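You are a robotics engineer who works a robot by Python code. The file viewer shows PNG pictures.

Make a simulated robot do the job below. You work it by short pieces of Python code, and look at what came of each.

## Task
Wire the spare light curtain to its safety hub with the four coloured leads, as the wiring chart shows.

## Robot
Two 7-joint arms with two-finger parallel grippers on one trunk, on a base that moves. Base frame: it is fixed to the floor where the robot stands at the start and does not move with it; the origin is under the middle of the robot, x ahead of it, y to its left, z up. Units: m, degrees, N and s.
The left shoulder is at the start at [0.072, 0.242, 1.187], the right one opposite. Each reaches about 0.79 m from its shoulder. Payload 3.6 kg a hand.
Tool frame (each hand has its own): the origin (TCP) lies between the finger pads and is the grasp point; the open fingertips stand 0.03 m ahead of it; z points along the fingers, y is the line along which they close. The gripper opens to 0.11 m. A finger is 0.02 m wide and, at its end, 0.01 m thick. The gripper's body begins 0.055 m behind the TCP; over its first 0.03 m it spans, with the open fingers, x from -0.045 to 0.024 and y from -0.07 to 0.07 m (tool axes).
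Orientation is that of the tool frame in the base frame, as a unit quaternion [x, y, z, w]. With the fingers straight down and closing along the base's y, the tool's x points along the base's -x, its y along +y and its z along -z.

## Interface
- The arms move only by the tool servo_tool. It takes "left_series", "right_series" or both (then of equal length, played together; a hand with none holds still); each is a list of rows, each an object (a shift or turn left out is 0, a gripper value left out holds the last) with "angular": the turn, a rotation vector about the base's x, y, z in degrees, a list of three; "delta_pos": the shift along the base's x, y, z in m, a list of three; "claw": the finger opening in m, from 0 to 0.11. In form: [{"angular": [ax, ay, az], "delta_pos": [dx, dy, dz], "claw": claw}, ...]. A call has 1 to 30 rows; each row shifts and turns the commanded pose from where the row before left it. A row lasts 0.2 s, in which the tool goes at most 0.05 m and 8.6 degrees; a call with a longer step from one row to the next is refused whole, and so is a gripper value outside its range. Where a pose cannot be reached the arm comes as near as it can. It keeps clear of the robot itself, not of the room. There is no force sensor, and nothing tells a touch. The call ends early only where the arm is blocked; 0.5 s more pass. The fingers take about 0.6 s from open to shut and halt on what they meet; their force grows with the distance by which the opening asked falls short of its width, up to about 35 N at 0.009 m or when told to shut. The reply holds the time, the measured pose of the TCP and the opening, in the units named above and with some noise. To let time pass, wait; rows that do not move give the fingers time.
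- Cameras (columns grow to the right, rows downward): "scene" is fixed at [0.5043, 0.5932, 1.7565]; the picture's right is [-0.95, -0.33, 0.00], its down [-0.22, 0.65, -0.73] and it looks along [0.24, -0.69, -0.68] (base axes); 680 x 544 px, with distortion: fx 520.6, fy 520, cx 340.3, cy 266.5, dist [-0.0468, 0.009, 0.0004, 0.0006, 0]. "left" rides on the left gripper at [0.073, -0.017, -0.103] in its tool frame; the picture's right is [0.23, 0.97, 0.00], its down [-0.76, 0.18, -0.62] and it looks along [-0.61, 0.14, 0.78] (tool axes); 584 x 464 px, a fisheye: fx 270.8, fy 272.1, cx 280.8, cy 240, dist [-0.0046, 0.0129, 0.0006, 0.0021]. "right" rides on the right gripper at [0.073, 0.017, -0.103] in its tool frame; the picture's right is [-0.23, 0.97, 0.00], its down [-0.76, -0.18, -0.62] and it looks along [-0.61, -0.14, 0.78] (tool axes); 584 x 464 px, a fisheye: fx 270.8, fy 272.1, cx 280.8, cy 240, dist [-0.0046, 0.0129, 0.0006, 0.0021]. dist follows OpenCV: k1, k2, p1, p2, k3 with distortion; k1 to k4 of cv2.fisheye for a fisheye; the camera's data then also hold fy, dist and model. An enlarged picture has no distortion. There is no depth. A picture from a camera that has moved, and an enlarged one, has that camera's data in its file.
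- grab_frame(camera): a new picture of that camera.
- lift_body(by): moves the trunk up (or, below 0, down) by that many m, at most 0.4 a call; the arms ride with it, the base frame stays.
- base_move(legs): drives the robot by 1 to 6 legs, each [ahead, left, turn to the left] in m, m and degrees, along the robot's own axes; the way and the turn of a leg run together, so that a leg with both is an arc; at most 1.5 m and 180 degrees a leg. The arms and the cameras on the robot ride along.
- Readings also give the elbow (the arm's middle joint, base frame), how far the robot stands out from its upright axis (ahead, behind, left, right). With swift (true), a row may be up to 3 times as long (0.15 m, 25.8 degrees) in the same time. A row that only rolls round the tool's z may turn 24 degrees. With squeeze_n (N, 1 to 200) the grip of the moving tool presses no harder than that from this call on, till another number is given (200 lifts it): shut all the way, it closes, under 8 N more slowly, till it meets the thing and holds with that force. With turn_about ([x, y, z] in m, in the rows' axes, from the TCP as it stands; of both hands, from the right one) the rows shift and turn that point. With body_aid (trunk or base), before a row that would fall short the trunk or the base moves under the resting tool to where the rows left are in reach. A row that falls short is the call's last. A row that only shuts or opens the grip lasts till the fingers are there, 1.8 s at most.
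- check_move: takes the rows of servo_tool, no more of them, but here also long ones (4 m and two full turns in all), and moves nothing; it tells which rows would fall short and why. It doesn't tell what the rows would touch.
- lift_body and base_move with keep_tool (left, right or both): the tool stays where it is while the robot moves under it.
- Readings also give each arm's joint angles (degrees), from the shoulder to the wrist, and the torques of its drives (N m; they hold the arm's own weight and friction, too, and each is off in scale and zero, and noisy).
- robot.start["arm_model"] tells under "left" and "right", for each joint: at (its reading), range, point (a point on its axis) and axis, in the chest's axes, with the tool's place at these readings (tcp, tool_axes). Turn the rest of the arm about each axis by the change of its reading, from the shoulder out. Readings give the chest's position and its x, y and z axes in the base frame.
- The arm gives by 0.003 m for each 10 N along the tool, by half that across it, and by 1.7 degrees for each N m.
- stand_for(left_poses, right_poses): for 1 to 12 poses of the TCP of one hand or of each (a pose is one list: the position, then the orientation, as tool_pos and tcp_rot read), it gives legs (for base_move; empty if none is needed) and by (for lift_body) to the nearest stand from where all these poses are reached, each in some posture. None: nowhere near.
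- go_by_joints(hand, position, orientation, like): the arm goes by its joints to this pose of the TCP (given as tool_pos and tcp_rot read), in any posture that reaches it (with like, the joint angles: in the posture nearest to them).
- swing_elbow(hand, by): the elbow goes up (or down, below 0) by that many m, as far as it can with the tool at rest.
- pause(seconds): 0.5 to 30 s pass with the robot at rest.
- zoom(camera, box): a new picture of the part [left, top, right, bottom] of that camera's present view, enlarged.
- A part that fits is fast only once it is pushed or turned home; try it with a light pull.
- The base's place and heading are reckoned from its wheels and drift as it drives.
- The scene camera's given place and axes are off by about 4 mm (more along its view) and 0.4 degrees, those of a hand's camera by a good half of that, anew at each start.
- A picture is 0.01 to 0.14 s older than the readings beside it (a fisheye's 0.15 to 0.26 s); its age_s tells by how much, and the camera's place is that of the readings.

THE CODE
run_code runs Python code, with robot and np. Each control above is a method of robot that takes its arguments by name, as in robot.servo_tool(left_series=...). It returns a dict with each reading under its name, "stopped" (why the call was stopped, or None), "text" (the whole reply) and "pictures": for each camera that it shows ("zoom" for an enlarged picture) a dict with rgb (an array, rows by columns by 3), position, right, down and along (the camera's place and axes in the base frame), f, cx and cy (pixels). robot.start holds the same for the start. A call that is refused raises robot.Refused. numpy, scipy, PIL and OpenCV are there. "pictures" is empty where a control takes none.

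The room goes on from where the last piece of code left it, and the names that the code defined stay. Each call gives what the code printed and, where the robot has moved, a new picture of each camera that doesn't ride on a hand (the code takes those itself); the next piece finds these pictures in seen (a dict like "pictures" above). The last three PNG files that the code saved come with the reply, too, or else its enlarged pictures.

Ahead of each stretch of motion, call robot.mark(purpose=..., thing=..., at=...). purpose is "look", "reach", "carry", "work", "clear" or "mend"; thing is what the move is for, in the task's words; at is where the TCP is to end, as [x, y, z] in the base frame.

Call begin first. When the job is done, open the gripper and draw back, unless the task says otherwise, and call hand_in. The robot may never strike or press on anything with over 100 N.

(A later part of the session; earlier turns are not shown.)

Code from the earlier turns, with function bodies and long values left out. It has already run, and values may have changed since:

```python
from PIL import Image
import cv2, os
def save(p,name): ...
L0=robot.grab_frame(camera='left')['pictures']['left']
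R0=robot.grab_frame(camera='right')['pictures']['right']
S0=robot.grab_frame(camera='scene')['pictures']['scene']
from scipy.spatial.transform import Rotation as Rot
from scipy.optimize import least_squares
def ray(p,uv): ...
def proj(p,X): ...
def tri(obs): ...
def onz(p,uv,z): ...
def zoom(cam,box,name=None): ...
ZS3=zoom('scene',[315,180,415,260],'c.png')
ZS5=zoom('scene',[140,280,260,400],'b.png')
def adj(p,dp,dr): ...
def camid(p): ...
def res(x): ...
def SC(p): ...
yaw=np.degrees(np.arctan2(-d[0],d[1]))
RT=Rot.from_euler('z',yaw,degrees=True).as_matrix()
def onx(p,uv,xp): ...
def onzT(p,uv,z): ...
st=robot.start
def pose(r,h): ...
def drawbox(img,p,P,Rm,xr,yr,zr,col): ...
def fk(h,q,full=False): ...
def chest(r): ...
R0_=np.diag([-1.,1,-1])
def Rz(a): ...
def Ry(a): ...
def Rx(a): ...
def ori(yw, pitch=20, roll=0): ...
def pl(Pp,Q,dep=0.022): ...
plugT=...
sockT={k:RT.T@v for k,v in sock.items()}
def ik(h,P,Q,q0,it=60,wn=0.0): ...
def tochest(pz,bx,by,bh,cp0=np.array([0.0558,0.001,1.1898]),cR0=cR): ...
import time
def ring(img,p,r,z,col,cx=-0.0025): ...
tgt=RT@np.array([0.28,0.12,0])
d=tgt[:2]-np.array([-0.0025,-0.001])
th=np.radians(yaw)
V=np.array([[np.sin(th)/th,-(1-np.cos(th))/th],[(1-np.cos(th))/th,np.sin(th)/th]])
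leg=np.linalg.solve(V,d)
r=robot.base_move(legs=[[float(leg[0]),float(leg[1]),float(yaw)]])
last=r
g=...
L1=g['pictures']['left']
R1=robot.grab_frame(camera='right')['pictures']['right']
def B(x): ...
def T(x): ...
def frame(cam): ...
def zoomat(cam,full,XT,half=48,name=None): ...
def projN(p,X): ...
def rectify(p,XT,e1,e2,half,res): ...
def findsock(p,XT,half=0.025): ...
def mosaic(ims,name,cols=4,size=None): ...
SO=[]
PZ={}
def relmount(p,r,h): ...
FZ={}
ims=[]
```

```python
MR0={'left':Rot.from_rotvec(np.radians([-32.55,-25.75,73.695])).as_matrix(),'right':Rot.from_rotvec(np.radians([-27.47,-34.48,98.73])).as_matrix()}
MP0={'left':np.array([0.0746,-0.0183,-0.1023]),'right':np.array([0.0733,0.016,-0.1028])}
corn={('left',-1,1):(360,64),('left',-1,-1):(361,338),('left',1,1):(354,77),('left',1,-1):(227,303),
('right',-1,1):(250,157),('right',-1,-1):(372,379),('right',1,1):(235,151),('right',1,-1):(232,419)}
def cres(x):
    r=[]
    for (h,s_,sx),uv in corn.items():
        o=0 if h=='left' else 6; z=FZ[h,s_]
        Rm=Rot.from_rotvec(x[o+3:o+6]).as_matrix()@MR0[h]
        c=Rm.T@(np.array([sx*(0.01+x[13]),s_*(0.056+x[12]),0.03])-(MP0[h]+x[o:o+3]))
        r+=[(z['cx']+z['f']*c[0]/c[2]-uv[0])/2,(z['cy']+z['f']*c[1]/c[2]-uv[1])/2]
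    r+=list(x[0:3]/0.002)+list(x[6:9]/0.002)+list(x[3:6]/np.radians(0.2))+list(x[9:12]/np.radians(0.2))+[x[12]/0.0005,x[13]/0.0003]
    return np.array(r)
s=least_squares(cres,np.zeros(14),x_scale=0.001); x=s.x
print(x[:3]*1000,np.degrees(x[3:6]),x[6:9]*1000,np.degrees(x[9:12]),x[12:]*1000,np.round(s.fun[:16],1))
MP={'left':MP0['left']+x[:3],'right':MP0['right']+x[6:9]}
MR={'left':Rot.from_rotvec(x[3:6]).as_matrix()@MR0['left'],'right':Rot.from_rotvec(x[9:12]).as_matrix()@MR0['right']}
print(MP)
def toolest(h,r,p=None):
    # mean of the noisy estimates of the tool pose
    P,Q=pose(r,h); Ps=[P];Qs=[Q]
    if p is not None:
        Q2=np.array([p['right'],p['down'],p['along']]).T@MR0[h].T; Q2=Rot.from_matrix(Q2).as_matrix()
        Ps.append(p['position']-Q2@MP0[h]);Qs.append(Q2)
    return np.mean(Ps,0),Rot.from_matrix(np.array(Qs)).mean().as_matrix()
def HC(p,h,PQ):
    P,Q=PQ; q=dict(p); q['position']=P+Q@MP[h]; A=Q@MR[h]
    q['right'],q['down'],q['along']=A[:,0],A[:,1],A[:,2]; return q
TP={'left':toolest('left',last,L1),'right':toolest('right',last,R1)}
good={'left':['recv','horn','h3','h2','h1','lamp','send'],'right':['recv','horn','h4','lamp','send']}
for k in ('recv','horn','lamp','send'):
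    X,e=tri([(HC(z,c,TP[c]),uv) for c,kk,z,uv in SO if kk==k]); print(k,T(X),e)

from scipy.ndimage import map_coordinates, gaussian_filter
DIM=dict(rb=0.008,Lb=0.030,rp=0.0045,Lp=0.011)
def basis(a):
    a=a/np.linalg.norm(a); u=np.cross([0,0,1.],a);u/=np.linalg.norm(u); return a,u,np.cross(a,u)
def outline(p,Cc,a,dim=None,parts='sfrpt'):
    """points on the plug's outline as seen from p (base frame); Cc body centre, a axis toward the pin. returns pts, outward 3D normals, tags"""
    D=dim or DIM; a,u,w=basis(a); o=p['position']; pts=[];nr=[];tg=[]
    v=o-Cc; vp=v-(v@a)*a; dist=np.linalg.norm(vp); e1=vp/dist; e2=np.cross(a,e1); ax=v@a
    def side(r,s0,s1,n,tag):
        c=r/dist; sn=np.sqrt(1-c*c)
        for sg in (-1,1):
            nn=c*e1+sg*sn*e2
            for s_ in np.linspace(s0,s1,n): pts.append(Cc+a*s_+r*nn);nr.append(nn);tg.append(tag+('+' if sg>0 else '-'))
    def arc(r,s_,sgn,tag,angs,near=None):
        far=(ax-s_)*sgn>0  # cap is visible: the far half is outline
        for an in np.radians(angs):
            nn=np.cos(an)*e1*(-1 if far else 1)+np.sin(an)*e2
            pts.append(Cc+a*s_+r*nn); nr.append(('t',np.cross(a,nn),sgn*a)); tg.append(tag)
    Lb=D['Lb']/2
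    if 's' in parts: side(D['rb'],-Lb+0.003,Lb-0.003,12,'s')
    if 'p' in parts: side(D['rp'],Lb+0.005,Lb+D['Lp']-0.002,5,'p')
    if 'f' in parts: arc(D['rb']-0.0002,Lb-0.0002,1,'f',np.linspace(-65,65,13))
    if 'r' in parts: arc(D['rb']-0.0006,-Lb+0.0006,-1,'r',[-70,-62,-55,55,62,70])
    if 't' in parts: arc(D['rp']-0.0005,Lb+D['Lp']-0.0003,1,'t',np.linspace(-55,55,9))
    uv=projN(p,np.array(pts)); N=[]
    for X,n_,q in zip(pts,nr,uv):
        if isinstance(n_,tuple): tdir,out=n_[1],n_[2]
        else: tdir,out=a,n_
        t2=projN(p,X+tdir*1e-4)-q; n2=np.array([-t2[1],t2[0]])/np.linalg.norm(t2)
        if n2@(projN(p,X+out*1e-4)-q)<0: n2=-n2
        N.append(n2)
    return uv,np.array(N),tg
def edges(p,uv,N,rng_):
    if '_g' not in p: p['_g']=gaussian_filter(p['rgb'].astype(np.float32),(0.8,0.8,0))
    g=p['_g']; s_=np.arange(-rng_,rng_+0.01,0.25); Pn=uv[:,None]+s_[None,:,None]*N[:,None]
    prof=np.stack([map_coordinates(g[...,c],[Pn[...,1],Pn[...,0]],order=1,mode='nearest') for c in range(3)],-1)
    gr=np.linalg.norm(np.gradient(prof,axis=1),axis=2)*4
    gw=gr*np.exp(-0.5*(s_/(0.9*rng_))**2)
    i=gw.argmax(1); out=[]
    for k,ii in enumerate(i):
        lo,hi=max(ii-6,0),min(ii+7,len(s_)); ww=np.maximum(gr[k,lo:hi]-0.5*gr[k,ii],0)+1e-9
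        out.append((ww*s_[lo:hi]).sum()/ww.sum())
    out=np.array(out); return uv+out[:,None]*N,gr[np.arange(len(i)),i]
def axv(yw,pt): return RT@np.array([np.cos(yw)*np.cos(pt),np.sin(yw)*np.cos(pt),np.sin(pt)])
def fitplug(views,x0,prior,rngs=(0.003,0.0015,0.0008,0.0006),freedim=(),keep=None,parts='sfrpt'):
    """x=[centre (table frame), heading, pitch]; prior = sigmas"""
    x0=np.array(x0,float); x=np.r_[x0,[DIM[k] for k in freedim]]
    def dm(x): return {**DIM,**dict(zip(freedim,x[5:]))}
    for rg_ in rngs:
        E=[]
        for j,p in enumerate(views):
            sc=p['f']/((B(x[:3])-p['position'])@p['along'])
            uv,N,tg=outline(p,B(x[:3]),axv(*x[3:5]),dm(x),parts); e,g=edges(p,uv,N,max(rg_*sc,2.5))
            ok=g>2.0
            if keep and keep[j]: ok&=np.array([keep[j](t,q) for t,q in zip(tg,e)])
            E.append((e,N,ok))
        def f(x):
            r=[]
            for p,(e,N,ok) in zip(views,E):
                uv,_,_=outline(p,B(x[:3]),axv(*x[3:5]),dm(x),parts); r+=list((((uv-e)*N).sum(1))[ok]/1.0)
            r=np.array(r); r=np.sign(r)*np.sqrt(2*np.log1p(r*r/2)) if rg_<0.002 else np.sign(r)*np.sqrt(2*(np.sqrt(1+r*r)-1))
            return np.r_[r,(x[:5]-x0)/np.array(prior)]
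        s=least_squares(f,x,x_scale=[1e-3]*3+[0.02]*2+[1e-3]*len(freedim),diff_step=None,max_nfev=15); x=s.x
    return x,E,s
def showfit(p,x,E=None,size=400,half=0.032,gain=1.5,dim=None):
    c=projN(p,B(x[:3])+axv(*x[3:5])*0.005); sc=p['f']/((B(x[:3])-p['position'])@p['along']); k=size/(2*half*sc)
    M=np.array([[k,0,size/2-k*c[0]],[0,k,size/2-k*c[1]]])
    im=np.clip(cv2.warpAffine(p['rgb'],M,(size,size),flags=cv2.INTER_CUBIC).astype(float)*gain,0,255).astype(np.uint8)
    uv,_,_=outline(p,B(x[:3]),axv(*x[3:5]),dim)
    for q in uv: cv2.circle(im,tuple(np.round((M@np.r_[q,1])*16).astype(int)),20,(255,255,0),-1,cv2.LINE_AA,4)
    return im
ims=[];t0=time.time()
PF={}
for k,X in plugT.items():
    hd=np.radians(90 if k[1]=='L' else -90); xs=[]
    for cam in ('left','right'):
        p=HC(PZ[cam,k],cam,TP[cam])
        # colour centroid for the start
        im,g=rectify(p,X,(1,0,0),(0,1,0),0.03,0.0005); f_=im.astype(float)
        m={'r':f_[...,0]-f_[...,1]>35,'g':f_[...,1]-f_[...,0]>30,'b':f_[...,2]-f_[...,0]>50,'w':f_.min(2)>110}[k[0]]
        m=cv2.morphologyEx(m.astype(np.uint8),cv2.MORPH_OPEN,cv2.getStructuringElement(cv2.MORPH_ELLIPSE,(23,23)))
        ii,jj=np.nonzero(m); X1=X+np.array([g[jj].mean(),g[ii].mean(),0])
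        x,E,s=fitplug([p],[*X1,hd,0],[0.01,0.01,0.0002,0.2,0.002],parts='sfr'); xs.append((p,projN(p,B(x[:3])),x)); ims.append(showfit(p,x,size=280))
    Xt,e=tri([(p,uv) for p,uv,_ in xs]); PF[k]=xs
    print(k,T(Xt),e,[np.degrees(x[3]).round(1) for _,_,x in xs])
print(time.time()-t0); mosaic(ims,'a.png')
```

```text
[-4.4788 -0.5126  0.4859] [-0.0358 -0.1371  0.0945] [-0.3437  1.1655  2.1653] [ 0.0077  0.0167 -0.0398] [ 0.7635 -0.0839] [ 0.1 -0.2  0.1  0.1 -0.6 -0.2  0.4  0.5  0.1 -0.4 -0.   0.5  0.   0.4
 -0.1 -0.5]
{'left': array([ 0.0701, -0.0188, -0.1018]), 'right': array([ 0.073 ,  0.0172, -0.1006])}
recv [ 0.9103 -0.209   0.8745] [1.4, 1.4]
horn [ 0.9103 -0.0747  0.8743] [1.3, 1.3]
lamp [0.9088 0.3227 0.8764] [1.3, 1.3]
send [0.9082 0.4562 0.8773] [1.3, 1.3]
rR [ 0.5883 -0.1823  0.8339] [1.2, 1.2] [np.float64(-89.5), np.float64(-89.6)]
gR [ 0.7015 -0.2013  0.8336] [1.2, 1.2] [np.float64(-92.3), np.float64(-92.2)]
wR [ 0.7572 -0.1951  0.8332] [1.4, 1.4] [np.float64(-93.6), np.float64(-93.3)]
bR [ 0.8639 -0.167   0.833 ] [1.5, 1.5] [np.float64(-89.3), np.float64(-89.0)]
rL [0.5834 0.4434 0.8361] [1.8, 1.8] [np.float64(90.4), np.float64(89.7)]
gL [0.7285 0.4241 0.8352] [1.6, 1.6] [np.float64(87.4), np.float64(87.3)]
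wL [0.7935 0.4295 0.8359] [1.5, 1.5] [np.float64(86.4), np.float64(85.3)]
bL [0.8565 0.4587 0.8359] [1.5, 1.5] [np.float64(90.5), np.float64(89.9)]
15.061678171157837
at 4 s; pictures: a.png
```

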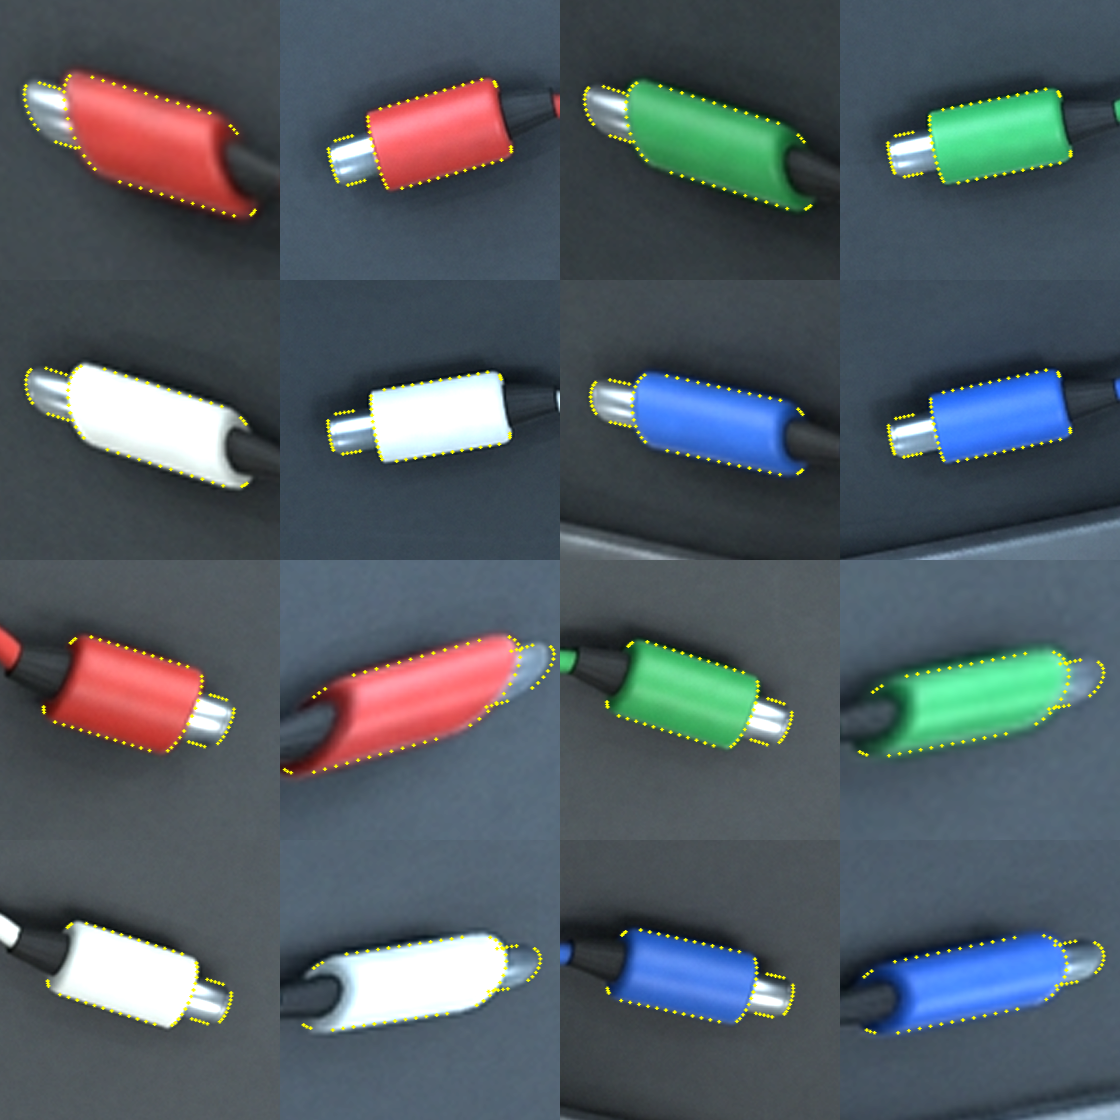

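```python
def intool(h,full,uv,axis,val):
    p=dict(full); p['position']=MP[h]; p['right'],p['down'],p['along']=MR[h].T
    o,d=ray(p,uv); return o+d*(val-o[axis])/d[axis]
for uv in [(190,490),(935,603),(122,600),(980,706),(135,630),(975,716),(35,803),(1030,860)]:
    u=(uv[0]/2-0.25,uv[1]/2-0.25); print(uv,intool('left',L1,u,0,0.021),intool('left',L1,u,0,0.024))
zb=0.921
print('column foot recv',[onzT(SC(ZS3),uv,zb) for uv in [(371,98),(438,131),(479,102)]])
print('column foot send',[onzT(SC(ZS5),uv,zb) for uv in [(176,247),(222,289),(272,255)]])
print('horn top',[onx(SC(ZS3),uv,0.947) for uv in [(204,147)]])
zz=onx(SC(ZS3),(204,147),0.947)[2]; print([onzT(SC(ZS3),uv,zz) for uv in [(122,147),(287,147),(204,95),(204,200)]])
print('col top',onx(SC(S0),(383,101),0.947),onx(SC(S0),(139,232),0.947))
print('chart',[onx(SC(S0),uv,1.02) for uv in [(161,154),(318,83),(320,181),(190,257)]])
print('post foot',onzT(SC(S0),(303,222),0.83))
```

```text
(190, 490) [ 0.021  -0.0583 -0.0553] [ 0.024  -0.0559 -0.0581]
(935, 603) [ 0.021   0.0602 -0.0542] [ 0.024   0.0554 -0.0571]
(122, 600) [ 0.021  -0.0578 -0.0744] [ 0.024  -0.0554 -0.076 ]
(980, 706) [ 0.021   0.0588 -0.0755] [ 0.024   0.0541 -0.0771]
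(135, 630) [ 0.021  -0.0541 -0.0774] [ 0.024  -0.0519 -0.0789]
(975, 716) [ 0.021   0.0563 -0.0771] [ 0.024   0.0517 -0.0786]
(35, 803) [ 0.021  -0.056  -0.0987] [ 0.024  -0.0537 -0.0989]
(1030, 860) [ 0.021   0.0562 -0.1008] [ 0.024   0.0516 -0.1008]
column foot recv [array([ 0.96  , -0.2035,  0.921 ]), array([ 0.9254, -0.2037,  0.921 ]), array([ 0.9255, -0.2306,  0.921 ])]
column foot send [array([0.962 , 0.4687, 0.921 ]), array([0.9259, 0.4691, 0.921 ]), array([0.9253, 0.4422, 0.921 ])]
horn top [array([ 0.947 , -0.0848,  0.9669])]
[array([ 0.9701, -0.0641,  0.9669]), array([ 0.9236, -0.1057,  0.9669]), array([ 0.9693, -0.1103,  0.9669]), array([ 0.9251, -0.0597,  0.9669])]
col top [ 0.947  -0.2216  1.1933] [0.947  0.4547 1.1951]
chart [array([1.02  , 0.3411, 1.2682]), array([ 1.02  , -0.0719,  1.2659]), array([ 1.02  , -0.0697,  1.0047]), array([1.02  , 0.3364, 1.014 ])]
post foot [ 1.0951 -0.0721  0.83  ]
at 4 s; pictures: none, as the robot has not moved
```

```python
from scipy.spatial.transform import Slerp
from scipy.interpolate import PchipInterpolator
CMD={h:[TP[h][0].copy(),TP[h][1].copy()] for h in TP}
CLAW={'left':0.11,'right':0.11}
for k in PF: plugT[k]=T(tri([(p,uv) for p,uv,_ in PF[k]])[0])
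plugH={k:float(np.degrees(np.mean([x[3] for _,_,x in PF[k]]))) for k in PF}
for k in sockT: sockT[k]=np.array([0.9103-0.0021*(sockT[k][1]+0.216)/0.671,-0.209+(sockT[k][1]+0.2159)*0.9915,0.8755])
def path(h,wps,vmax=0.04,wmax=7.0,n=None,claw=None,cspan=(0,1),ramp=2.5):
    """wps: list of (TCP in table frame, Q in base frame); smooth rows from the commanded pose"""
    Ps=np.array([CMD[h][0]]+[B(w[0]) for w in wps]); Qs=Rot.from_matrix(np.array([CMD[h][1]]+[w[1] for w in wps]))
    seg=[max(np.linalg.norm(Ps[i+1]-Ps[i])/vmax,np.degrees((Qs[i+1]*Qs[i].inv()).magnitude())/wmax,1e-3) for i in range(len(wps))]
    tt=np.r_[0,np.cumsum(seg)]; sl=Slerp(tt,Qs)
    u=np.linspace(0,tt[-1],600)
    Pd=PchipInterpolator(tt,Ps)(u) if len(wps)>1 else Ps[0]+(Ps[1]-Ps[0])*(u/tt[-1])[:,None]
    Qd=sl(u); ds=np.maximum(np.linalg.norm(np.diff(Pd,axis=0),axis=1)/vmax,np.degrees((Qd[1:]*Qd[:-1].inv()).magnitude())/wmax)+1e-9
    S=np.r_[0,np.cumsum(ds)]
    def prof(n): 
        k=np.arange(n)+0.5; return np.minimum(1,np.minimum(k,n-k)/ramp)
    if n is None:
        n=1
        while prof(n).sum()<S[-1]: n+=1
    v=prof(n); ss=np.r_[0,np.cumsum(v)]/v.sum()*S[-1]; uu=np.clip(np.interp(ss,S,u),0,tt[-1])
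    Pk=np.stack([np.interp(uu,u,Pd[:,i]) for i in range(3)],1); Qk=sl(uu); rows=[]
    for i in range(n):
        row={'delta_pos':[float(a) for a in Pk[i+1]-Pk[i]],'angular':[float(a) for a in np.degrees((Qk[i+1]*Qk[i].inv()).as_rotvec())]}
        if claw is not None:
            f=np.clip(((i+1)/n-cspan[0])/(cspan[1]-cspan[0]),0,1)
            if f>0: row['claw']=float(CLAW[h]+(claw-CLAW[h])*f)
        rows.append(row)
    return rows
def both(a,b):
    n=max(len(path('left',**a)),len(path('right',**b))); return path('left',n=n,**a),path('right',n=n,**b)
def ypr(Q):
    M=RT.T@Q@R0_.T; a=Rot.from_matrix(M).as_euler('ZXY',degrees=True); return np.round([a[0],-a[2],a[1]],2)
def report(r,hs):
    for h in hs:
        P,Q=pose(r,h)
        print(h,'tcp',T(P),'err mm',np.round(T(P-CMD[h][0])*1000,1),'rot err',np.round(T(np.degrees(Rot.from_matrix(Q@CMD[h][1].T).as_rotvec())),2),'yaw,pitch,roll',ypr(Q),'w',r[h+'_gripper_width'])
        print('   q',r[h+'_joint angles'],'tau',r[h+'_joint torques'],'elbow',T(r[h+'_elbow']))
    print('t',r['time_s'],'stopped',r['stopped'],'chest',r['chest position'])
def go(left=None,right=None,**kw):
    global last
    a={}
    if left: a['left_series']=left
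    if right: a['right_series']=right
    r=robot.servo_tool(**a,**kw); last=r
    for h,rows in (('left',left),('right',right)):
        for row in rows or []:
            CMD[h][0]=CMD[h][0]+np.array(row.get('delta_pos',[0,0,0])); CMD[h][1]=Rot.from_rotvec(np.radians(row.get('angular',[0,0,0]))).as_matrix()@CMD[h][1]
            if 'claw' in row: CLAW[h]=row['claw']
    report(r,[h for h,rows in (('left',left),('right',right)) if rows])
    extra=[l for l in r['text'].split('\n') if not any(l.startswith(k) for k in r.keys())]
    if extra: print(extra)
    return r
def mark(purpose,thing,XT): robot.mark(purpose=purpose,thing=thing,at=[float(a) for a in B(XT)])
Qg=ori(90.3,12,-3); G=plugT['bL']+np.array([-0.008,-0.0015,0])-T(Qg[:,2])*0.026
Hov=G+np.array([0,0,0.045])
readyR=(np.array([0.70,-0.17,1.03]),ori(0,15))
rl,rr=both(dict(wps=[(np.array([0.80,0.42,1.03]),ori(72,10,-2)),(Hov,Qg)],claw=0.038,cspan=(0.1,0.7)),dict(wps=[readyR],claw=0.034,cspan=(0.1,0.7)))
print(len(rl),Hov); print(robot.check_move(left_series=rl,right_series=rr)['text'])
```

```text
17 [0.8472 0.4518 0.9063]
every row is in reach
at 4 s; pictures: scene
```

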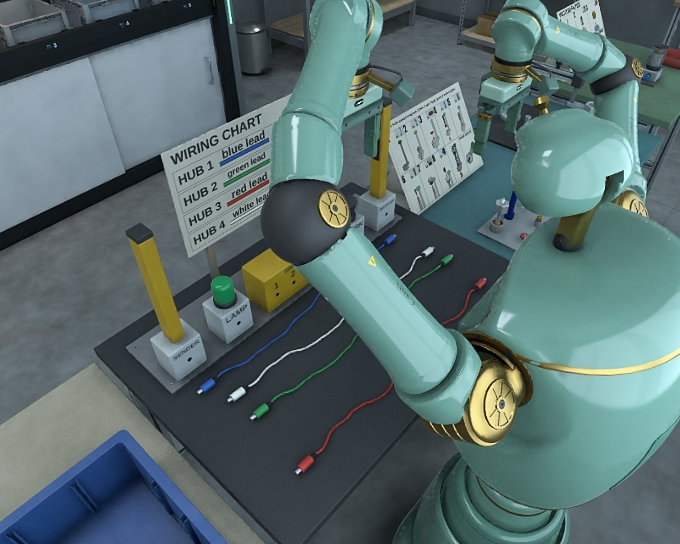

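```python
mark('reach','blue lead, plug for hub 1',Hov)
r=go(rl,rr)
def views(name='v.png'):
    global FULL
    FULL={h:frame(h) for h in ('left','right')}
    for h in FULL: TP[h]=toolest(h,last,FULL[h])
    if name: mosaic([FULL['left']['rgb'],FULL['right']['rgb']],name,2)
def hz(h,XT,half=48,name=None): return HC(zoomat(h,HC(FULL[h],h,TP[h]),XT,half,name),h,TP[h])
views()
zA=hz('left',plugT['bL'],48,'a.png')
```

```text
left tcp [0.8464 0.4528 0.9073] err mm [-0.8  1.1  1. ] rot err [-0.11 -0.11 -0.15] yaw,pitch,roll [90.15 11.88 -3.11] w 0.0379
   q [98.7, 43.9, -108.1, 82.5, -126.5, 92.7, -76.0] tau [15.86, -1.25, 7.49, -0.36, -0.07, -0.11, -0.13] elbow [0.6003 0.559  1.1803]
right tcp [ 0.6996 -0.1698  1.031 ] err mm [-0.4  0.2  1. ] rot err [-0.07  0.1   0.13] yaw,pitch,roll [ 0.13 14.9  -0.07] w 0.0346
   q [110.6, 71.3, -97.8, 132.1, -128.1, 99.9, -149.6] tau [8.41, -1.33, 5.3, -0.75, -0.18, -0.15, 0.04] elbow [ 0.4846 -0.4046  1.21  ]
t 8.7 stopped None chest [0.3591, -0.0184, 1.1893]
at 9 s; pictures: scene, v.png, a.png
```

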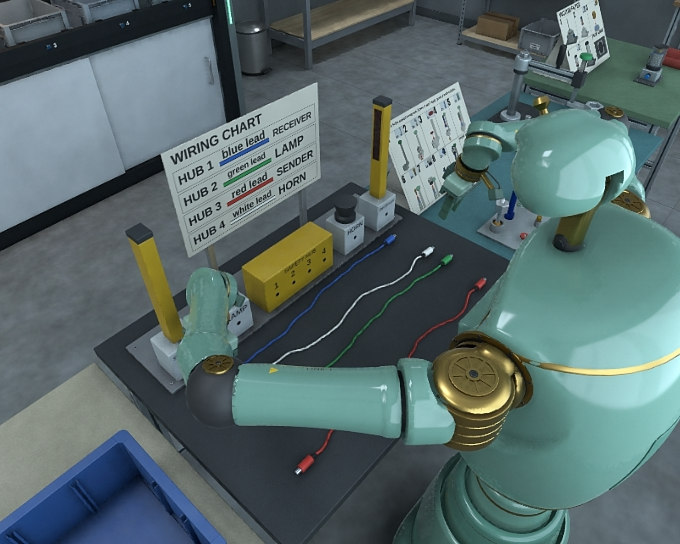

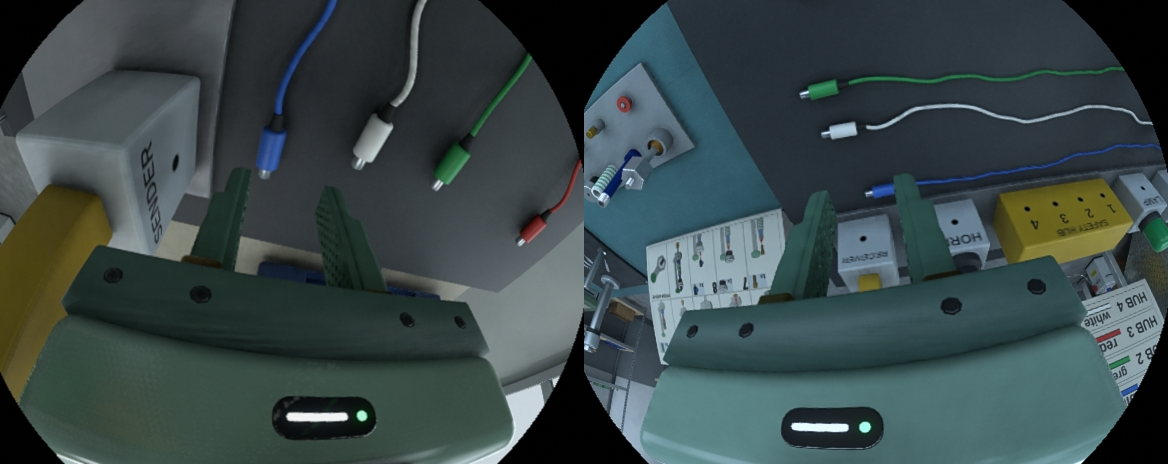

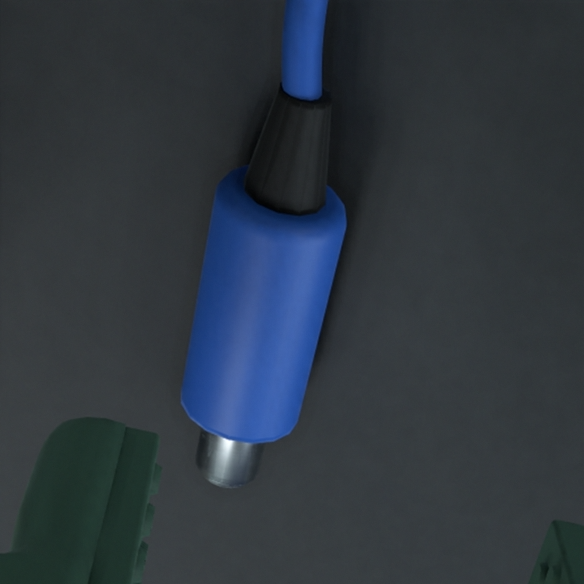

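```python
VIEWS={}; OBS=[]
def camdir(p,uv):
    d=np.array([(uv[0]-p['cx'])/p['f'],(uv[1]-p['cy'])/p['f'],1]); return d/np.linalg.norm(d)
for c in ('left','right'):
    VIEWS[c,1]=toolest(c,{'left_tool_pos':[0.7191,-0.0573,1.3489],'left_tcp_rot':[0.196,0.981,0.001,0.0],'right_tool_pos':[0.5129,-0.3566,1.2756],'right_tcp_rot':[0.197,0.98,0.0,-0.001]},L1 if c=='left' else R1)
for c,k,z,uv in SO:
    if k in good[c]: OBS.append((c,1,k,camdir(z,uv)))
for k in PF:
    for c,(p,uv,_) in zip(('left','right'),PF[k]):
        if not(c=='right' and k[1]=='L'): OBS.append((c,1,k,camdir(p,uv)))
ims=[]; VID=2
for h in ('left','right'): VIEWS[h,VID]=TP[h]
PZ2={}
for h,ks in (('left',['bL','wL','gL','rL']),('right',['wR','gR'])):
    for k in ks:
        p=hz(h,plugT[k]); PZ2[k]=p
        x,E,s=fitplug([p],[*plugT[k],np.radians(plugH[k]),0],[0.01,0.01,0.01,0.2,0.002],parts='sfr',rngs=(0.004,0.002,0.001,0.0005))
        print(k,x[:3],np.degrees(x[3:]),round(s.cost,1)); ims.append(showfit(p,x,size=380)); OBS.append((h,VID,k,camdir(p,projN(p,B(x[:3])))))
mosaic(ims,'a.png',3); ims=[]
for h,ks in (('left',['send']),('right',['recv','horn','h4','h3','h2','h1','lamp'])):
    for k in ks:
        p=hz(h,sockT[k]); uv,dia,im=findsock(p,sockT[k]); ims.append(im); print(k,dia,onx(p,uv,sockT[k][0])-sockT[k]); OBS.append((h,VID,k,camdir(p,uv)))
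mosaic(ims,'b.png')
def bundle(verbose=True):
    vk=list(VIEWS); sk=list(sockT); pk=sorted({o[2] for o in OBS if o[2] not in sockT}); names=sk+pk
    X0=np.array([sockT[k] for k in sk]+[plugT[k] for k in pk]); nv=len(vk)
    def un(x): return x[:12].reshape(2,6),x[12:12+6*nv].reshape(nv,6),X0+x[12+6*nv:].reshape(-1,3)
    def f(x):
        m,v,X=un(x); r=[]; cams={}
        mR=Rot.from_rotvec(m[:,3:]).as_matrix(); vR=Rot.from_rotvec(v[:,3:]).as_matrix()
        for i,(h,_) in enumerate(vk):
            j=0 if h=='left' else 1; P,Q=VIEWS[vk[i]]; Q=vR[i]@Q
            cams[vk[i]]=(P+v[i,:3]+Q@(MPc[h]+m[j,:3]),Q@mR[j]@MRc[h])
        XB=X@RT.T
        for h,vi,k,d in OBS:
            o,A=cams[h,vi]; c=A.T@(XB[names.index(k)]-o); n_=np.linalg.norm(c); r+=list((c-d*n_)/(0.00012+0.0004*n_))
        for j in (0,1):
            # the pad corners tie the mount's shift to its turn
            hh=('left','right')[j]; tip=np.array([0,0,0.03])-MPc[hh]
            r+=list((m[j,:3]+np.cross(m[j,3:],tip))/np.array([0.0003,0.0002,0.0005]))+list(m[j,3:]/np.radians(0.25))
        r+=list(v[:,:3].ravel()/0.0005)+list(v[:,3:].ravel()/np.radians(0.08))
        S=X[:8]; r+=list((S[:,2]-S[:,2].mean())/0.0001)
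        A=np.c_[np.ones(8),S[:,1]]; r+=list((S[:,0]-A@np.linalg.lstsq(A,S[:,0],rcond=None)[0])/0.0001)
        r+=list(np.diff(S[2:6,1],2)/0.0001)
        Pp=X[8:]; r+=list((Pp[:,2]-Pp[:,2].mean())/0.0001)
        return np.array(r)
    s=least_squares(f,np.zeros(12+6*nv+3*len(names)),x_scale=1e-3,loss='soft_l1',f_scale=2,max_nfev=12); m,v,X=un(s.x)
    for j,h in enumerate(('left','right')):
        MP[h]=MPc[h]+m[j,:3]; MR[h]=Rot.from_rotvec(m[j,3:]).as_matrix()@MRc[h]
    for k,P in zip(names,X): (sockT if k in sockT else plugT)[k]=P
    if verbose:
        print('cost',s.cost,len(s.fun),'mount',m[:,:3]*1000,np.degrees(m[:,3:]))
        for k,P in zip(names,X): print(k,P)
    return {k:(VIEWS[k][0]+v[i,:3],Rot.from_rotvec(v[i,3:]).as_matrix()@VIEWS[k][1]) for i,k in enumerate(vk)}
MPc={h:MP[h].copy() for h in MP}; MRc={h:MR[h].copy() for h in MR}
VA=bundle()
for k in VA: print(k,T(VA[k][0]-VIEWS[k][0])*1000)
```

```text
bL [0.8605 0.4615 0.8313] [90.5911  0.0287] 4.5
wL [0.7937 0.4356 0.8264] [72.4297 -0.0137] 26.7
gL [0.7243 0.429  0.8272] [106.33     0.0097] 9.9
rL [0.5899 0.4429 0.8428] [93.1367  0.0028] 8.1
wR [ 0.757  -0.1954  0.8321] [-93.0302  -0.0244] 8.8
gR [ 0.7013 -0.2019  0.8321] [-92.1687  -0.0127] 3.8
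send 9.012917560596202 [ 0.     -0.0047  0.0074]
recv 9.8911943979203 [-0.    -0.    -0.002]
horn 9.880891067626052 [ 0.     -0.0002 -0.0019]
h4 9.611777222032533 [ 0.     -0.0001 -0.002 ]
h3 9.598521420356178 [ 0.      0.0004 -0.0019]
h2 9.598521420356178 [ 0.      0.0008 -0.0019]
h1 9.667253104349806 [-0.      0.0011 -0.002 ]
lamp 9.72764940593139 [-0.      0.002  -0.0022]
cost 50.85436392106935 176 mount [[-0.0388  0.4653  0.1801]
 [-0.0089  0.2362 -0.0596]] [[ 0.1225  0.0658 -0.0142]
 [ 0.0572 -0.0959  0.051 ]]
recv [ 0.91   -0.2092  0.8754]
horn [ 0.9099 -0.075   0.8754]
h4 [0.9097 0.0432 0.8754]
h3 [0.9096 0.0969 0.8754]
h2 [0.9096 0.1506 0.8754]
h1 [0.9095 0.2043 0.8754]
lamp [0.9093 0.3225 0.8754]
send [0.9091 0.4562 0.8754]
bL [0.8584 0.4582 0.8348]
bR [ 0.8632 -0.167   0.8349]
gL [0.7299 0.4245 0.8348]
gR [ 0.7013 -0.2014  0.8349]
rL [0.5827 0.4432 0.835 ]
rR [ 0.5883 -0.1824  0.8349]
wL [0.7956 0.4305 0.8348]
wR [ 0.7567 -0.1951  0.8349]
('left', 1) [-0.0842  0.2094  0.3789]
('right', 1) [ 0.2603  0.2559 -0.1311]
('left', 2) [-1.9552 -0.5329 -1.0252]
('right', 2) [0.2416 0.0284 0.4211]
at 9 s; pictures: a.png, b.png
```

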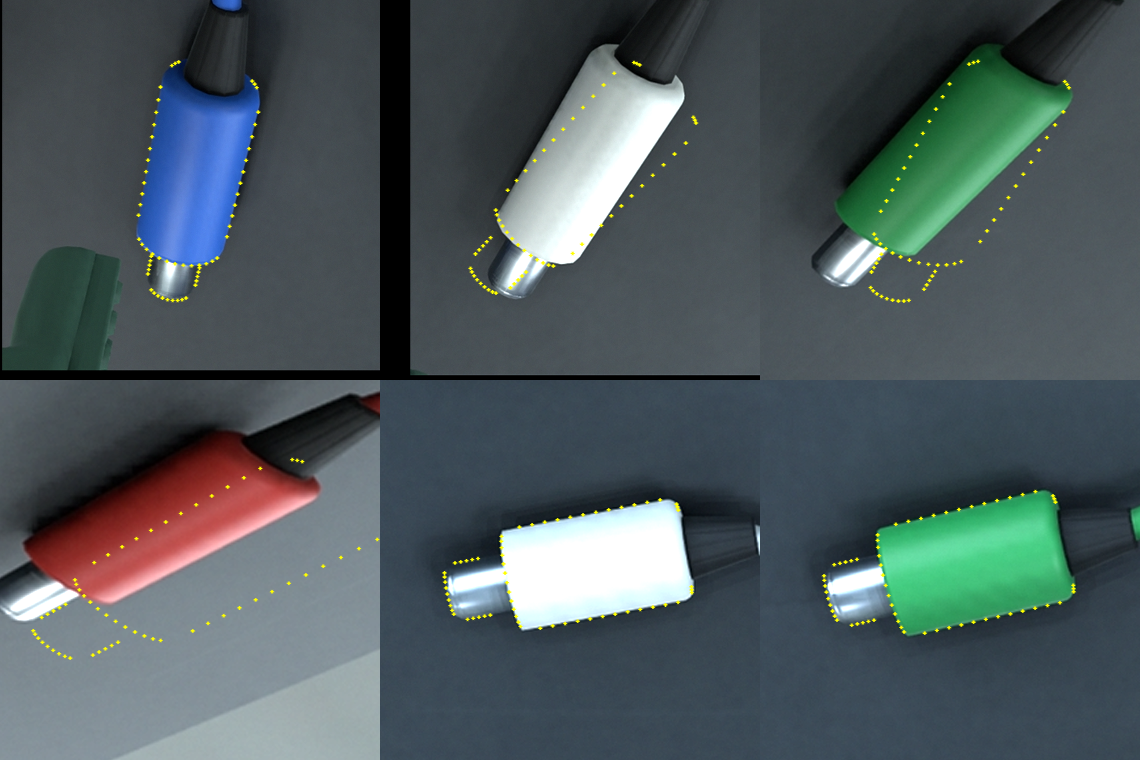

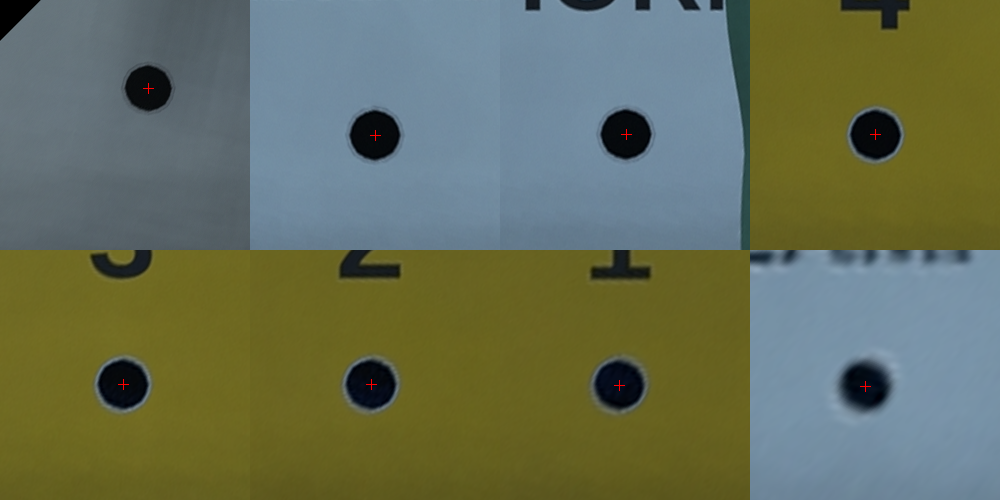

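```python
def cmask(im,c):
    f_=im.astype(float); s_=f_.sum(2)+30
    if c=='r': return (f_[...,0]-f_[...,1])/s_>0.12
    if c=='g': return ((f_[...,1]-f_[...,0])/s_>0.14)&((f_[...,1]-f_[...,2])/s_>0.10)
    if c=='b': return ((f_[...,2]-f_[...,0])/s_>0.2)&((f_[...,2]-f_[...,1])/s_>0.12)
    mx=np.percentile(f_.min(2),99); return f_.min(2)>0.62*mx
def startfit(p,X,c,hd):
    im,g=rectify(p,X,(1,0,0),(0,1,0),0.04,0.0005); m=cmask(im,c).astype(np.uint8)
    m=cv2.morphologyEx(m,cv2.MORPH_CLOSE,np.ones((3,3),np.uint8))
    m=cv2.morphologyEx(m,cv2.MORPH_OPEN,cv2.getStructuringElement(cv2.MORPH_ELLIPSE,(23,23)))
    n,lab,stt,cen=cv2.connectedComponentsWithStats(m); i=1+np.argmin(np.hypot(*(cen[1:]-len(g)/2).T))
    ii,jj=np.nonzero(lab==i); return np.array(X)+np.array([g[jj].mean(),g[ii].mean(),0])
OBS=[o for o in OBS if not(o[1]==2 and o[2] in PZ2)]
ims=[]
for k,p in PZ2.items():
    h='left' if k[1]=='L' else 'right'
    X1=startfit(p,plugT[k],k[0],plugH[k])
    x,E,s=fitplug([p],[*X1,np.radians(plugH[k]),0],[0.01,0.01,0.0003,0.05,0.002],parts='sfr',rngs=(0.002,0.001))
    x,E,s=fitplug([p],x,[0.01,0.01,0.01,0.05,0.002],parts='sfr',rngs=(0.0008,0.0005))
    print(k,x[:3],np.degrees(x[3:]),round(s.cost,1)); ims.append(showfit(p,x,size=380)); OBS.append((h,2,k,camdir(p,projN(p,B(x[:3])))))
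mosaic(ims,'a.png',3)
VA=bundle()
for k in VA: print(k,T(VA[k][0]-VIEWS[k][0])*1000,np.degrees(T(Rot.from_matrix(VA[k][1]@VIEWS[k][1].T).as_rotvec())))
cp,cR_=chest(last)
for h in ('left','right'):
    P,Q=fk(h,last[h+'_joint angles']); print(h,'fk',T(cp+cR_@P),'est',T(TP[h][0]),'cmd',T(CMD[h][0]))
print(last['robot x, y, heading'],last['chest axes'])
```

```text
bL [0.8605 0.4659 0.8304] [90.6099  0.016 ] 3.8
wL [0.7976 0.4358 0.8314] [86.584   0.0024] 11.6
gL [0.7317 0.4265 0.8312] [87.6148  0.0036] 6.2
rL [0.5857 0.4464 0.8304] [90.8259 -0.0034] 3.4
wR [ 0.757  -0.1954  0.8321] [-93.0268  -0.0266] 8.8
gR [ 0.7013 -0.2019  0.8322] [-92.1748  -0.0045] 3.8
cost 27.74869084600465 176 mount [[ 0.0918 -0.1419 -0.4347]
 [ 0.0399  0.5316  0.4811]] [[-0.1477  0.0594  0.1286]
 [ 0.0932 -0.0788  0.2185]]
recv [ 0.9114 -0.2103  0.8722]
horn [ 0.9117 -0.0754  0.8723]
h4 [0.9119 0.0435 0.8722]
h3 [0.912  0.0975 0.8723]
h2 [0.9121 0.1515 0.8723]
h1 [0.9122 0.2055 0.8722]
lamp [0.9124 0.3246 0.8722]
send [0.9126 0.4593 0.8722]
bL [0.8601 0.4645 0.831 ]
bR [ 0.8647 -0.1677  0.831 ]
gL [0.7307 0.4266 0.831 ]
gR [ 0.7018 -0.202   0.831 ]
rL [0.5845 0.4469 0.831 ]
rR [ 0.5882 -0.1826  0.831 ]
wL [0.7969 0.4353 0.831 ]
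wR [ 0.7576 -0.1958  0.831 ]
('left', 1) [-0.1376  0.0836  0.5138] [ 0.018  -0.0209  0.0457]
('right', 1) [0.1587 0.2935 0.0291] [-0.0062 -0.0341  0.0362]
('left', 2) [-0.1661 -0.3481 -0.1512] [-0.0304  0.0118 -0.0613]
('right', 2) [ 0.1436 -0.0327 -0.3576] [ 0.0147  0.0229 -0.0573]
left fk [0.8457 0.4527 0.9076] est [0.8451 0.4532 0.9077] cmd [0.8472 0.4518 0.9063]
right fk [ 0.6984 -0.1692  1.0301] est [ 0.6997 -0.1698  1.0315] cmd [ 0.7  -0.17  1.03]
[0.3104, 0.0022, -22.3] [[0.9132, -0.3809, -0.1449], [0.385, 0.9229, 0.0], [0.1338, -0.0558, 0.9894]]
at 9 s; pictures: a.png
```

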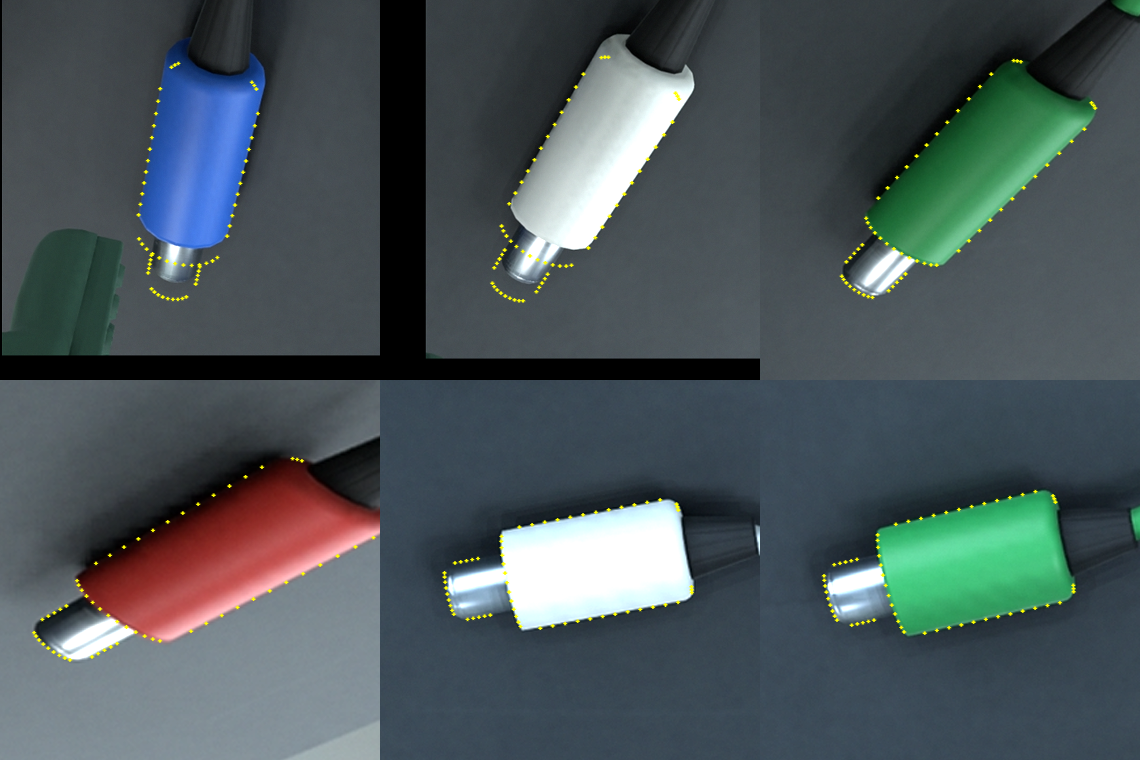

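```python
def outline(p,Cc,a,dim=None,parts='sfrpt'):
    D=dim or DIM; a=a/np.linalg.norm(a); o=p['position']
    v=o-Cc; ax=v@a; vp=v-ax*a; dist=np.linalg.norm(vp); e1=vp/dist; e2=np.cross(a,e1)
    P_=[];Td=[];Ou=[];tg=[]
    def side(r,s0,s1,n,tag):
        c=r/dist; sn=np.sqrt(1-c*c); ss=np.linspace(s0,s1,n)[:,None]
        for sg in (-1,1):
            nn=c*e1+sg*sn*e2; P_.append(Cc+a*ss+r*nn);Td.append(np.tile(a,(n,1)));Ou.append(np.tile(nn,(n,1)));tg.extend([tag+('+' if sg>0 else '-')]*n)
    def arc(r,s_,sgn,tag,angs):
        far=(ax-s_)*sgn>0; an=np.radians(np.array(angs,float))[:,None]
        nn=np.cos(an)*e1*(-1 if far else 1)+np.sin(an)*e2
        P_.append(Cc+a*s_+r*nn);Td.append(np.cross(a,nn));Ou.append(np.tile(sgn*a,(len(an),1)));tg.extend([tag]*len(an))
    Lb=D['Lb']/2
    if 's' in parts: side(D['rb'],-Lb+0.003,Lb-0.003,12,'s')
    if 'p' in parts: side(D['rp'],Lb+0.0055,Lb+D['Lp']-0.002,5,'p')
    if 'f' in parts: arc(D['rb']-0.0002,Lb-0.0002,1,'f',np.linspace(-65,65,13))
    if 'r' in parts: arc(D['rb']-0.0006,-Lb+0.0006,-1,'r',[-70,-62,-55,55,62,70])
    if 't' in parts: arc(D['rp']-0.0005,Lb+D['Lp']-0.0003,1,'t',np.linspace(-55,55,9))
    P_=np.vstack(P_); uv=projN(p,P_); t2=projN(p,P_+np.vstack(Td)*1e-4)-uv
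    N=np.c_[-t2[:,1],t2[:,0]]/np.linalg.norm(t2,axis=1)[:,None]
    N*=np.sign((N*(projN(p,P_+np.vstack(Ou)*1e-4)-uv)).sum(1))[:,None]
    return uv,N,tg
def axsearch(p,x,c,span=0.006):
    a=axv(*x[3:5]); m=gaussian_filter(cmask(p['rgb'],c).astype(float),1.0); best=[]
    for s_ in np.arange(-span,span,0.0002):
        uv,N,tg=outline(p,B(x[:3])+a*s_,a,parts='f'); sc=p['f']/((B(x[:3])-p['position'])@p['along'])*0.0006
        i_=uv-N*sc;o_=uv+N*sc
        best.append(((map_coordinates(m,i_[:,::-1].T,order=1)-map_coordinates(m,o_[:,::-1].T,order=1)).sum(),s_))
    best=np.array(best); w=np.maximum(best[:,0]-0.7*best[:,0].max(),0)
    x=np.array(x); x[:3]+=T(a)*(w@best[:,1])/w.sum(); return x
def tablefit(p,k,X=None,hd=None):
    X=plugT[k] if X is None else X; hd=plugH[k] if hd is None else hd
    X1=startfit(p,X,k[0],hd)
    x,E,s=fitplug([p],[*X1,np.radians(hd),0],[0.01,0.01,0.0003,0.1,0.002],parts='s',rngs=(0.003,0.002,0.001))
    x=axsearch(p,x,k[0])
    x,E,s=fitplug([p],x,[0.01,0.01,0.01,0.05,0.002],parts='sfr',rngs=(0.0008,0.0005))
    return x,s
OBS=[o for o in OBS if not(o[1]==2 and o[2] in PZ2)]
ims=[]
for k,p in PZ2.items():
    h='left' if k[1]=='L' else 'right'
    x,s=tablefit(p,k)
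    print(k,x[:3],np.degrees(x[3:]),round(s.cost,1)); ims.append(showfit(p,x,size=380)); OBS.append((h,2,k,camdir(p,projN(p,B(x[:3])))))
    x2,E,s=fitplug([p],x,[0.01,0.01,0.00001,0.05,0.002],rngs=(0.0006,0.0004),freedim=('rb','Lb','rp','Lp')); print('   dims',x2[5:]*1000)
mosaic(ims,'a.png',3)
VA=bundle()
for k in VA: print(k,T(VA[k][0]-VIEWS[k][0])*1000,np.degrees(T(Rot.from_matrix(VA[k][1]@VIEWS[k][1].T).as_rotvec())))
```

```text
bL [0.8605 0.4615 0.8313] [90.5888  0.0282] 4.3
   dims [ 7.9494 30.2108  4.3956 10.6273]
wL [0.7975 0.4321 0.8316] [86.5197  0.006 ] 3.6
   dims [ 7.9471 30.1516  4.4748 10.4785]
gL [0.7317 0.4265 0.8311] [87.6403 -0.0059] 6.0
   dims [ 7.8804 30.2578  4.1781 10.5747]
rL [0.5856 0.4465 0.8304] [90.7227 -0.0073] 3.1
   dims [ 7.8754 30.2881  4.3516 10.7282]
wR [ 0.757  -0.1954  0.832 ] [-93.0355  -0.0244] 8.8
   dims [ 7.8658 30.4169  4.4179 10.6956]
gR [ 0.7013 -0.2019  0.8321] [-92.1684  -0.0129] 3.8
   dims [ 7.9211 30.2708  4.3791 10.6805]
cost 2.7812464064320945 176 mount [[ 0.1043 -0.1338 -0.1555]
 [ 0.1184  0.4954  0.3282]] [[-0.1183  0.0104  0.0948]
 [ 0.0896 -0.1052  0.2194]]
recv [ 0.9111 -0.2103  0.873 ]
horn [ 0.9114 -0.0755  0.873 ]
h4 [0.9116 0.0433 0.873 ]
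h3 [0.9117 0.0972 0.873 ]
h2 [0.9118 0.1511 0.873 ]
h1 [0.9119 0.2051 0.873 ]
lamp [0.9121 0.3239 0.873 ]
send [0.9124 0.4589 0.873 ]
bL [0.8603 0.4615 0.831 ]
bR [ 0.8649 -0.168   0.831 ]
gL [0.731  0.4266 0.831 ]
gR [ 0.7019 -0.2022  0.831 ]
rL [0.585  0.4466 0.831 ]
rR [ 0.5883 -0.1828  0.831 ]
wL [0.7968 0.4322 0.831 ]
wR [ 0.7578 -0.196   0.831 ]
('left', 1) [-0.1304  0.0625  0.1674] [ 0.0019  0.0016 -0.0106]
('right', 1) [0.1083 0.1723 0.0397] [-0.0081 -0.0245  0.0386]
('left', 2) [-0.076  -0.1374 -0.0189] [-0.0033  0.0113  0.0032]
('right', 2) [ 0.099  -0.0971 -0.1892] [ 0.015   0.0117 -0.06  ]
at 9 s; pictures: a.png
```

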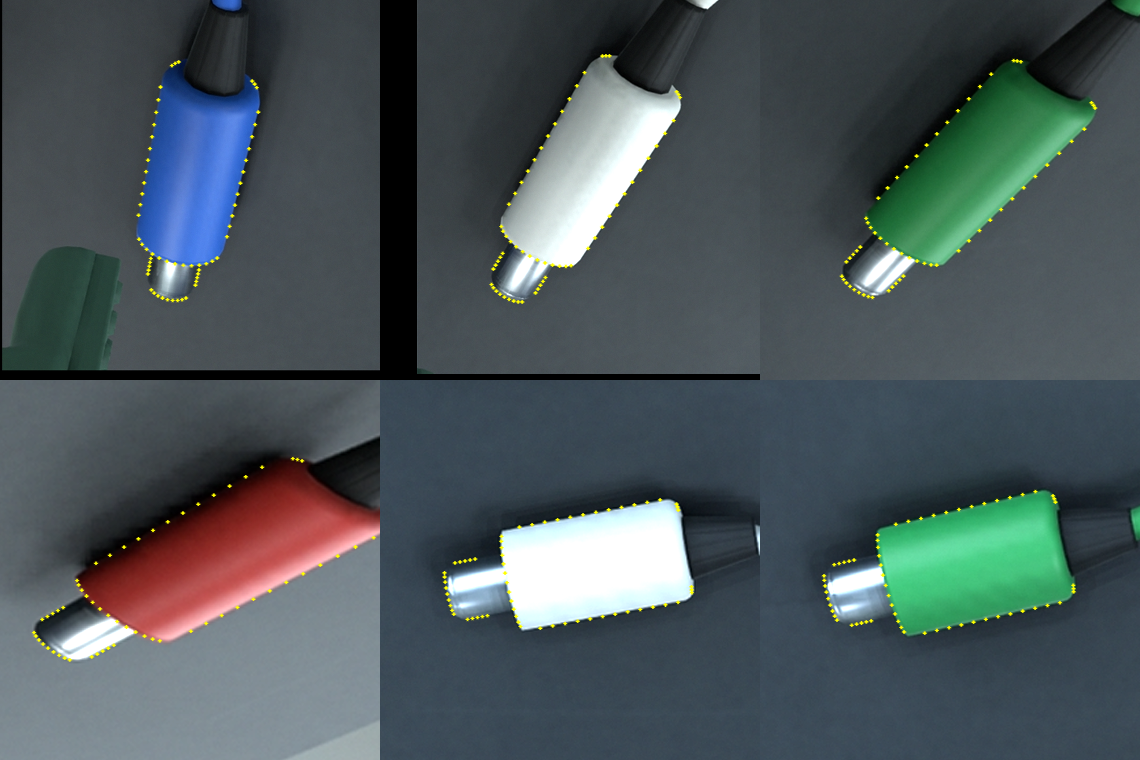

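```python
DIM.update(rb=0.00793,Lb=0.0302,rp=0.0044,Lp=0.0106)
def grasppose(Xp,hd,pitch,roll,opening,off=(0,0,0),back=0.0015,clear=0.0008):
    Q=ori(hd,pitch,roll); QT=RT.T@Q; a=np.array([np.cos(np.radians(hd)),np.sin(np.radians(hd)),0])
    low=min((QT@np.array([sx*0.01,sy*(opening/2+0.01),0.03]))[2] for sx in (-1,1) for sy in (-1,1))
    ztcp=Xp[2]-0.008+clear-low; dep=(Xp[2]-ztcp)/QT[2,2]
    return np.array(Xp)+np.array(off)-a*back-QT[:,2]*dep,Q,dep
def rel(h,XT,Q):
    """command that brings the tool from its measured pose to (XT,Q)"""
    return np.array(XT)+T(CMD[h][0]-TP[h][0]),Q@TP[h][1].T@CMD[h][1]
def hold(n,claw=None): return [{'delta_pos':[0,0,0],'angular':[0,0,0],**({'claw':claw} if claw is not None else {})} for _ in range(n)]
G,Qg,dep=grasppose(np.array([0.8605,0.4615,0.8312]),90.5,12,-3,0.038,off=(-0.008,0,0)); print(G,dep)
Gc,Qc=rel('left',G,Qg)
mark('reach','blue lead, plug for hub 1',G)
r=go(path('left',[(Gc,Qc)],vmax=0.015))
views()
zA=hz('left',plugT['bL'],60,'a.png')
x,s=tablefit(zA,'bL'); print(x[:3],np.degrees(x[3:]),'in tool',TP['left'][1].T@(B(x[:3])-TP['left'][0]))
```

```text
[0.8512 0.4545 0.8569] 0.026308391104685705
left tcp [0.849  0.4528 0.8563] err mm [-4.3 -0.3  0.8] rot err [-0.2  -0.07  0.22] yaw,pitch,roll [90.85 11.9  -2.92] w 0.0379
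   q [92.1, 40.9, -107.6, 76.3, -126.7, 86.8, -74.3] tau [16.57, 0.43, 6.94, 0.17, -0.22, -0.15, -0.07] elbow [0.61   0.5476 1.1494]
t 10.2 stopped None chest [0.3593, -0.0185, 1.1892]
[0.8589 0.4605 0.8301] [90.5891  0.0123] in tool [-0.0007 -0.0085  0.0285]
at 10 s; pictures: scene, v.png, a.png
```

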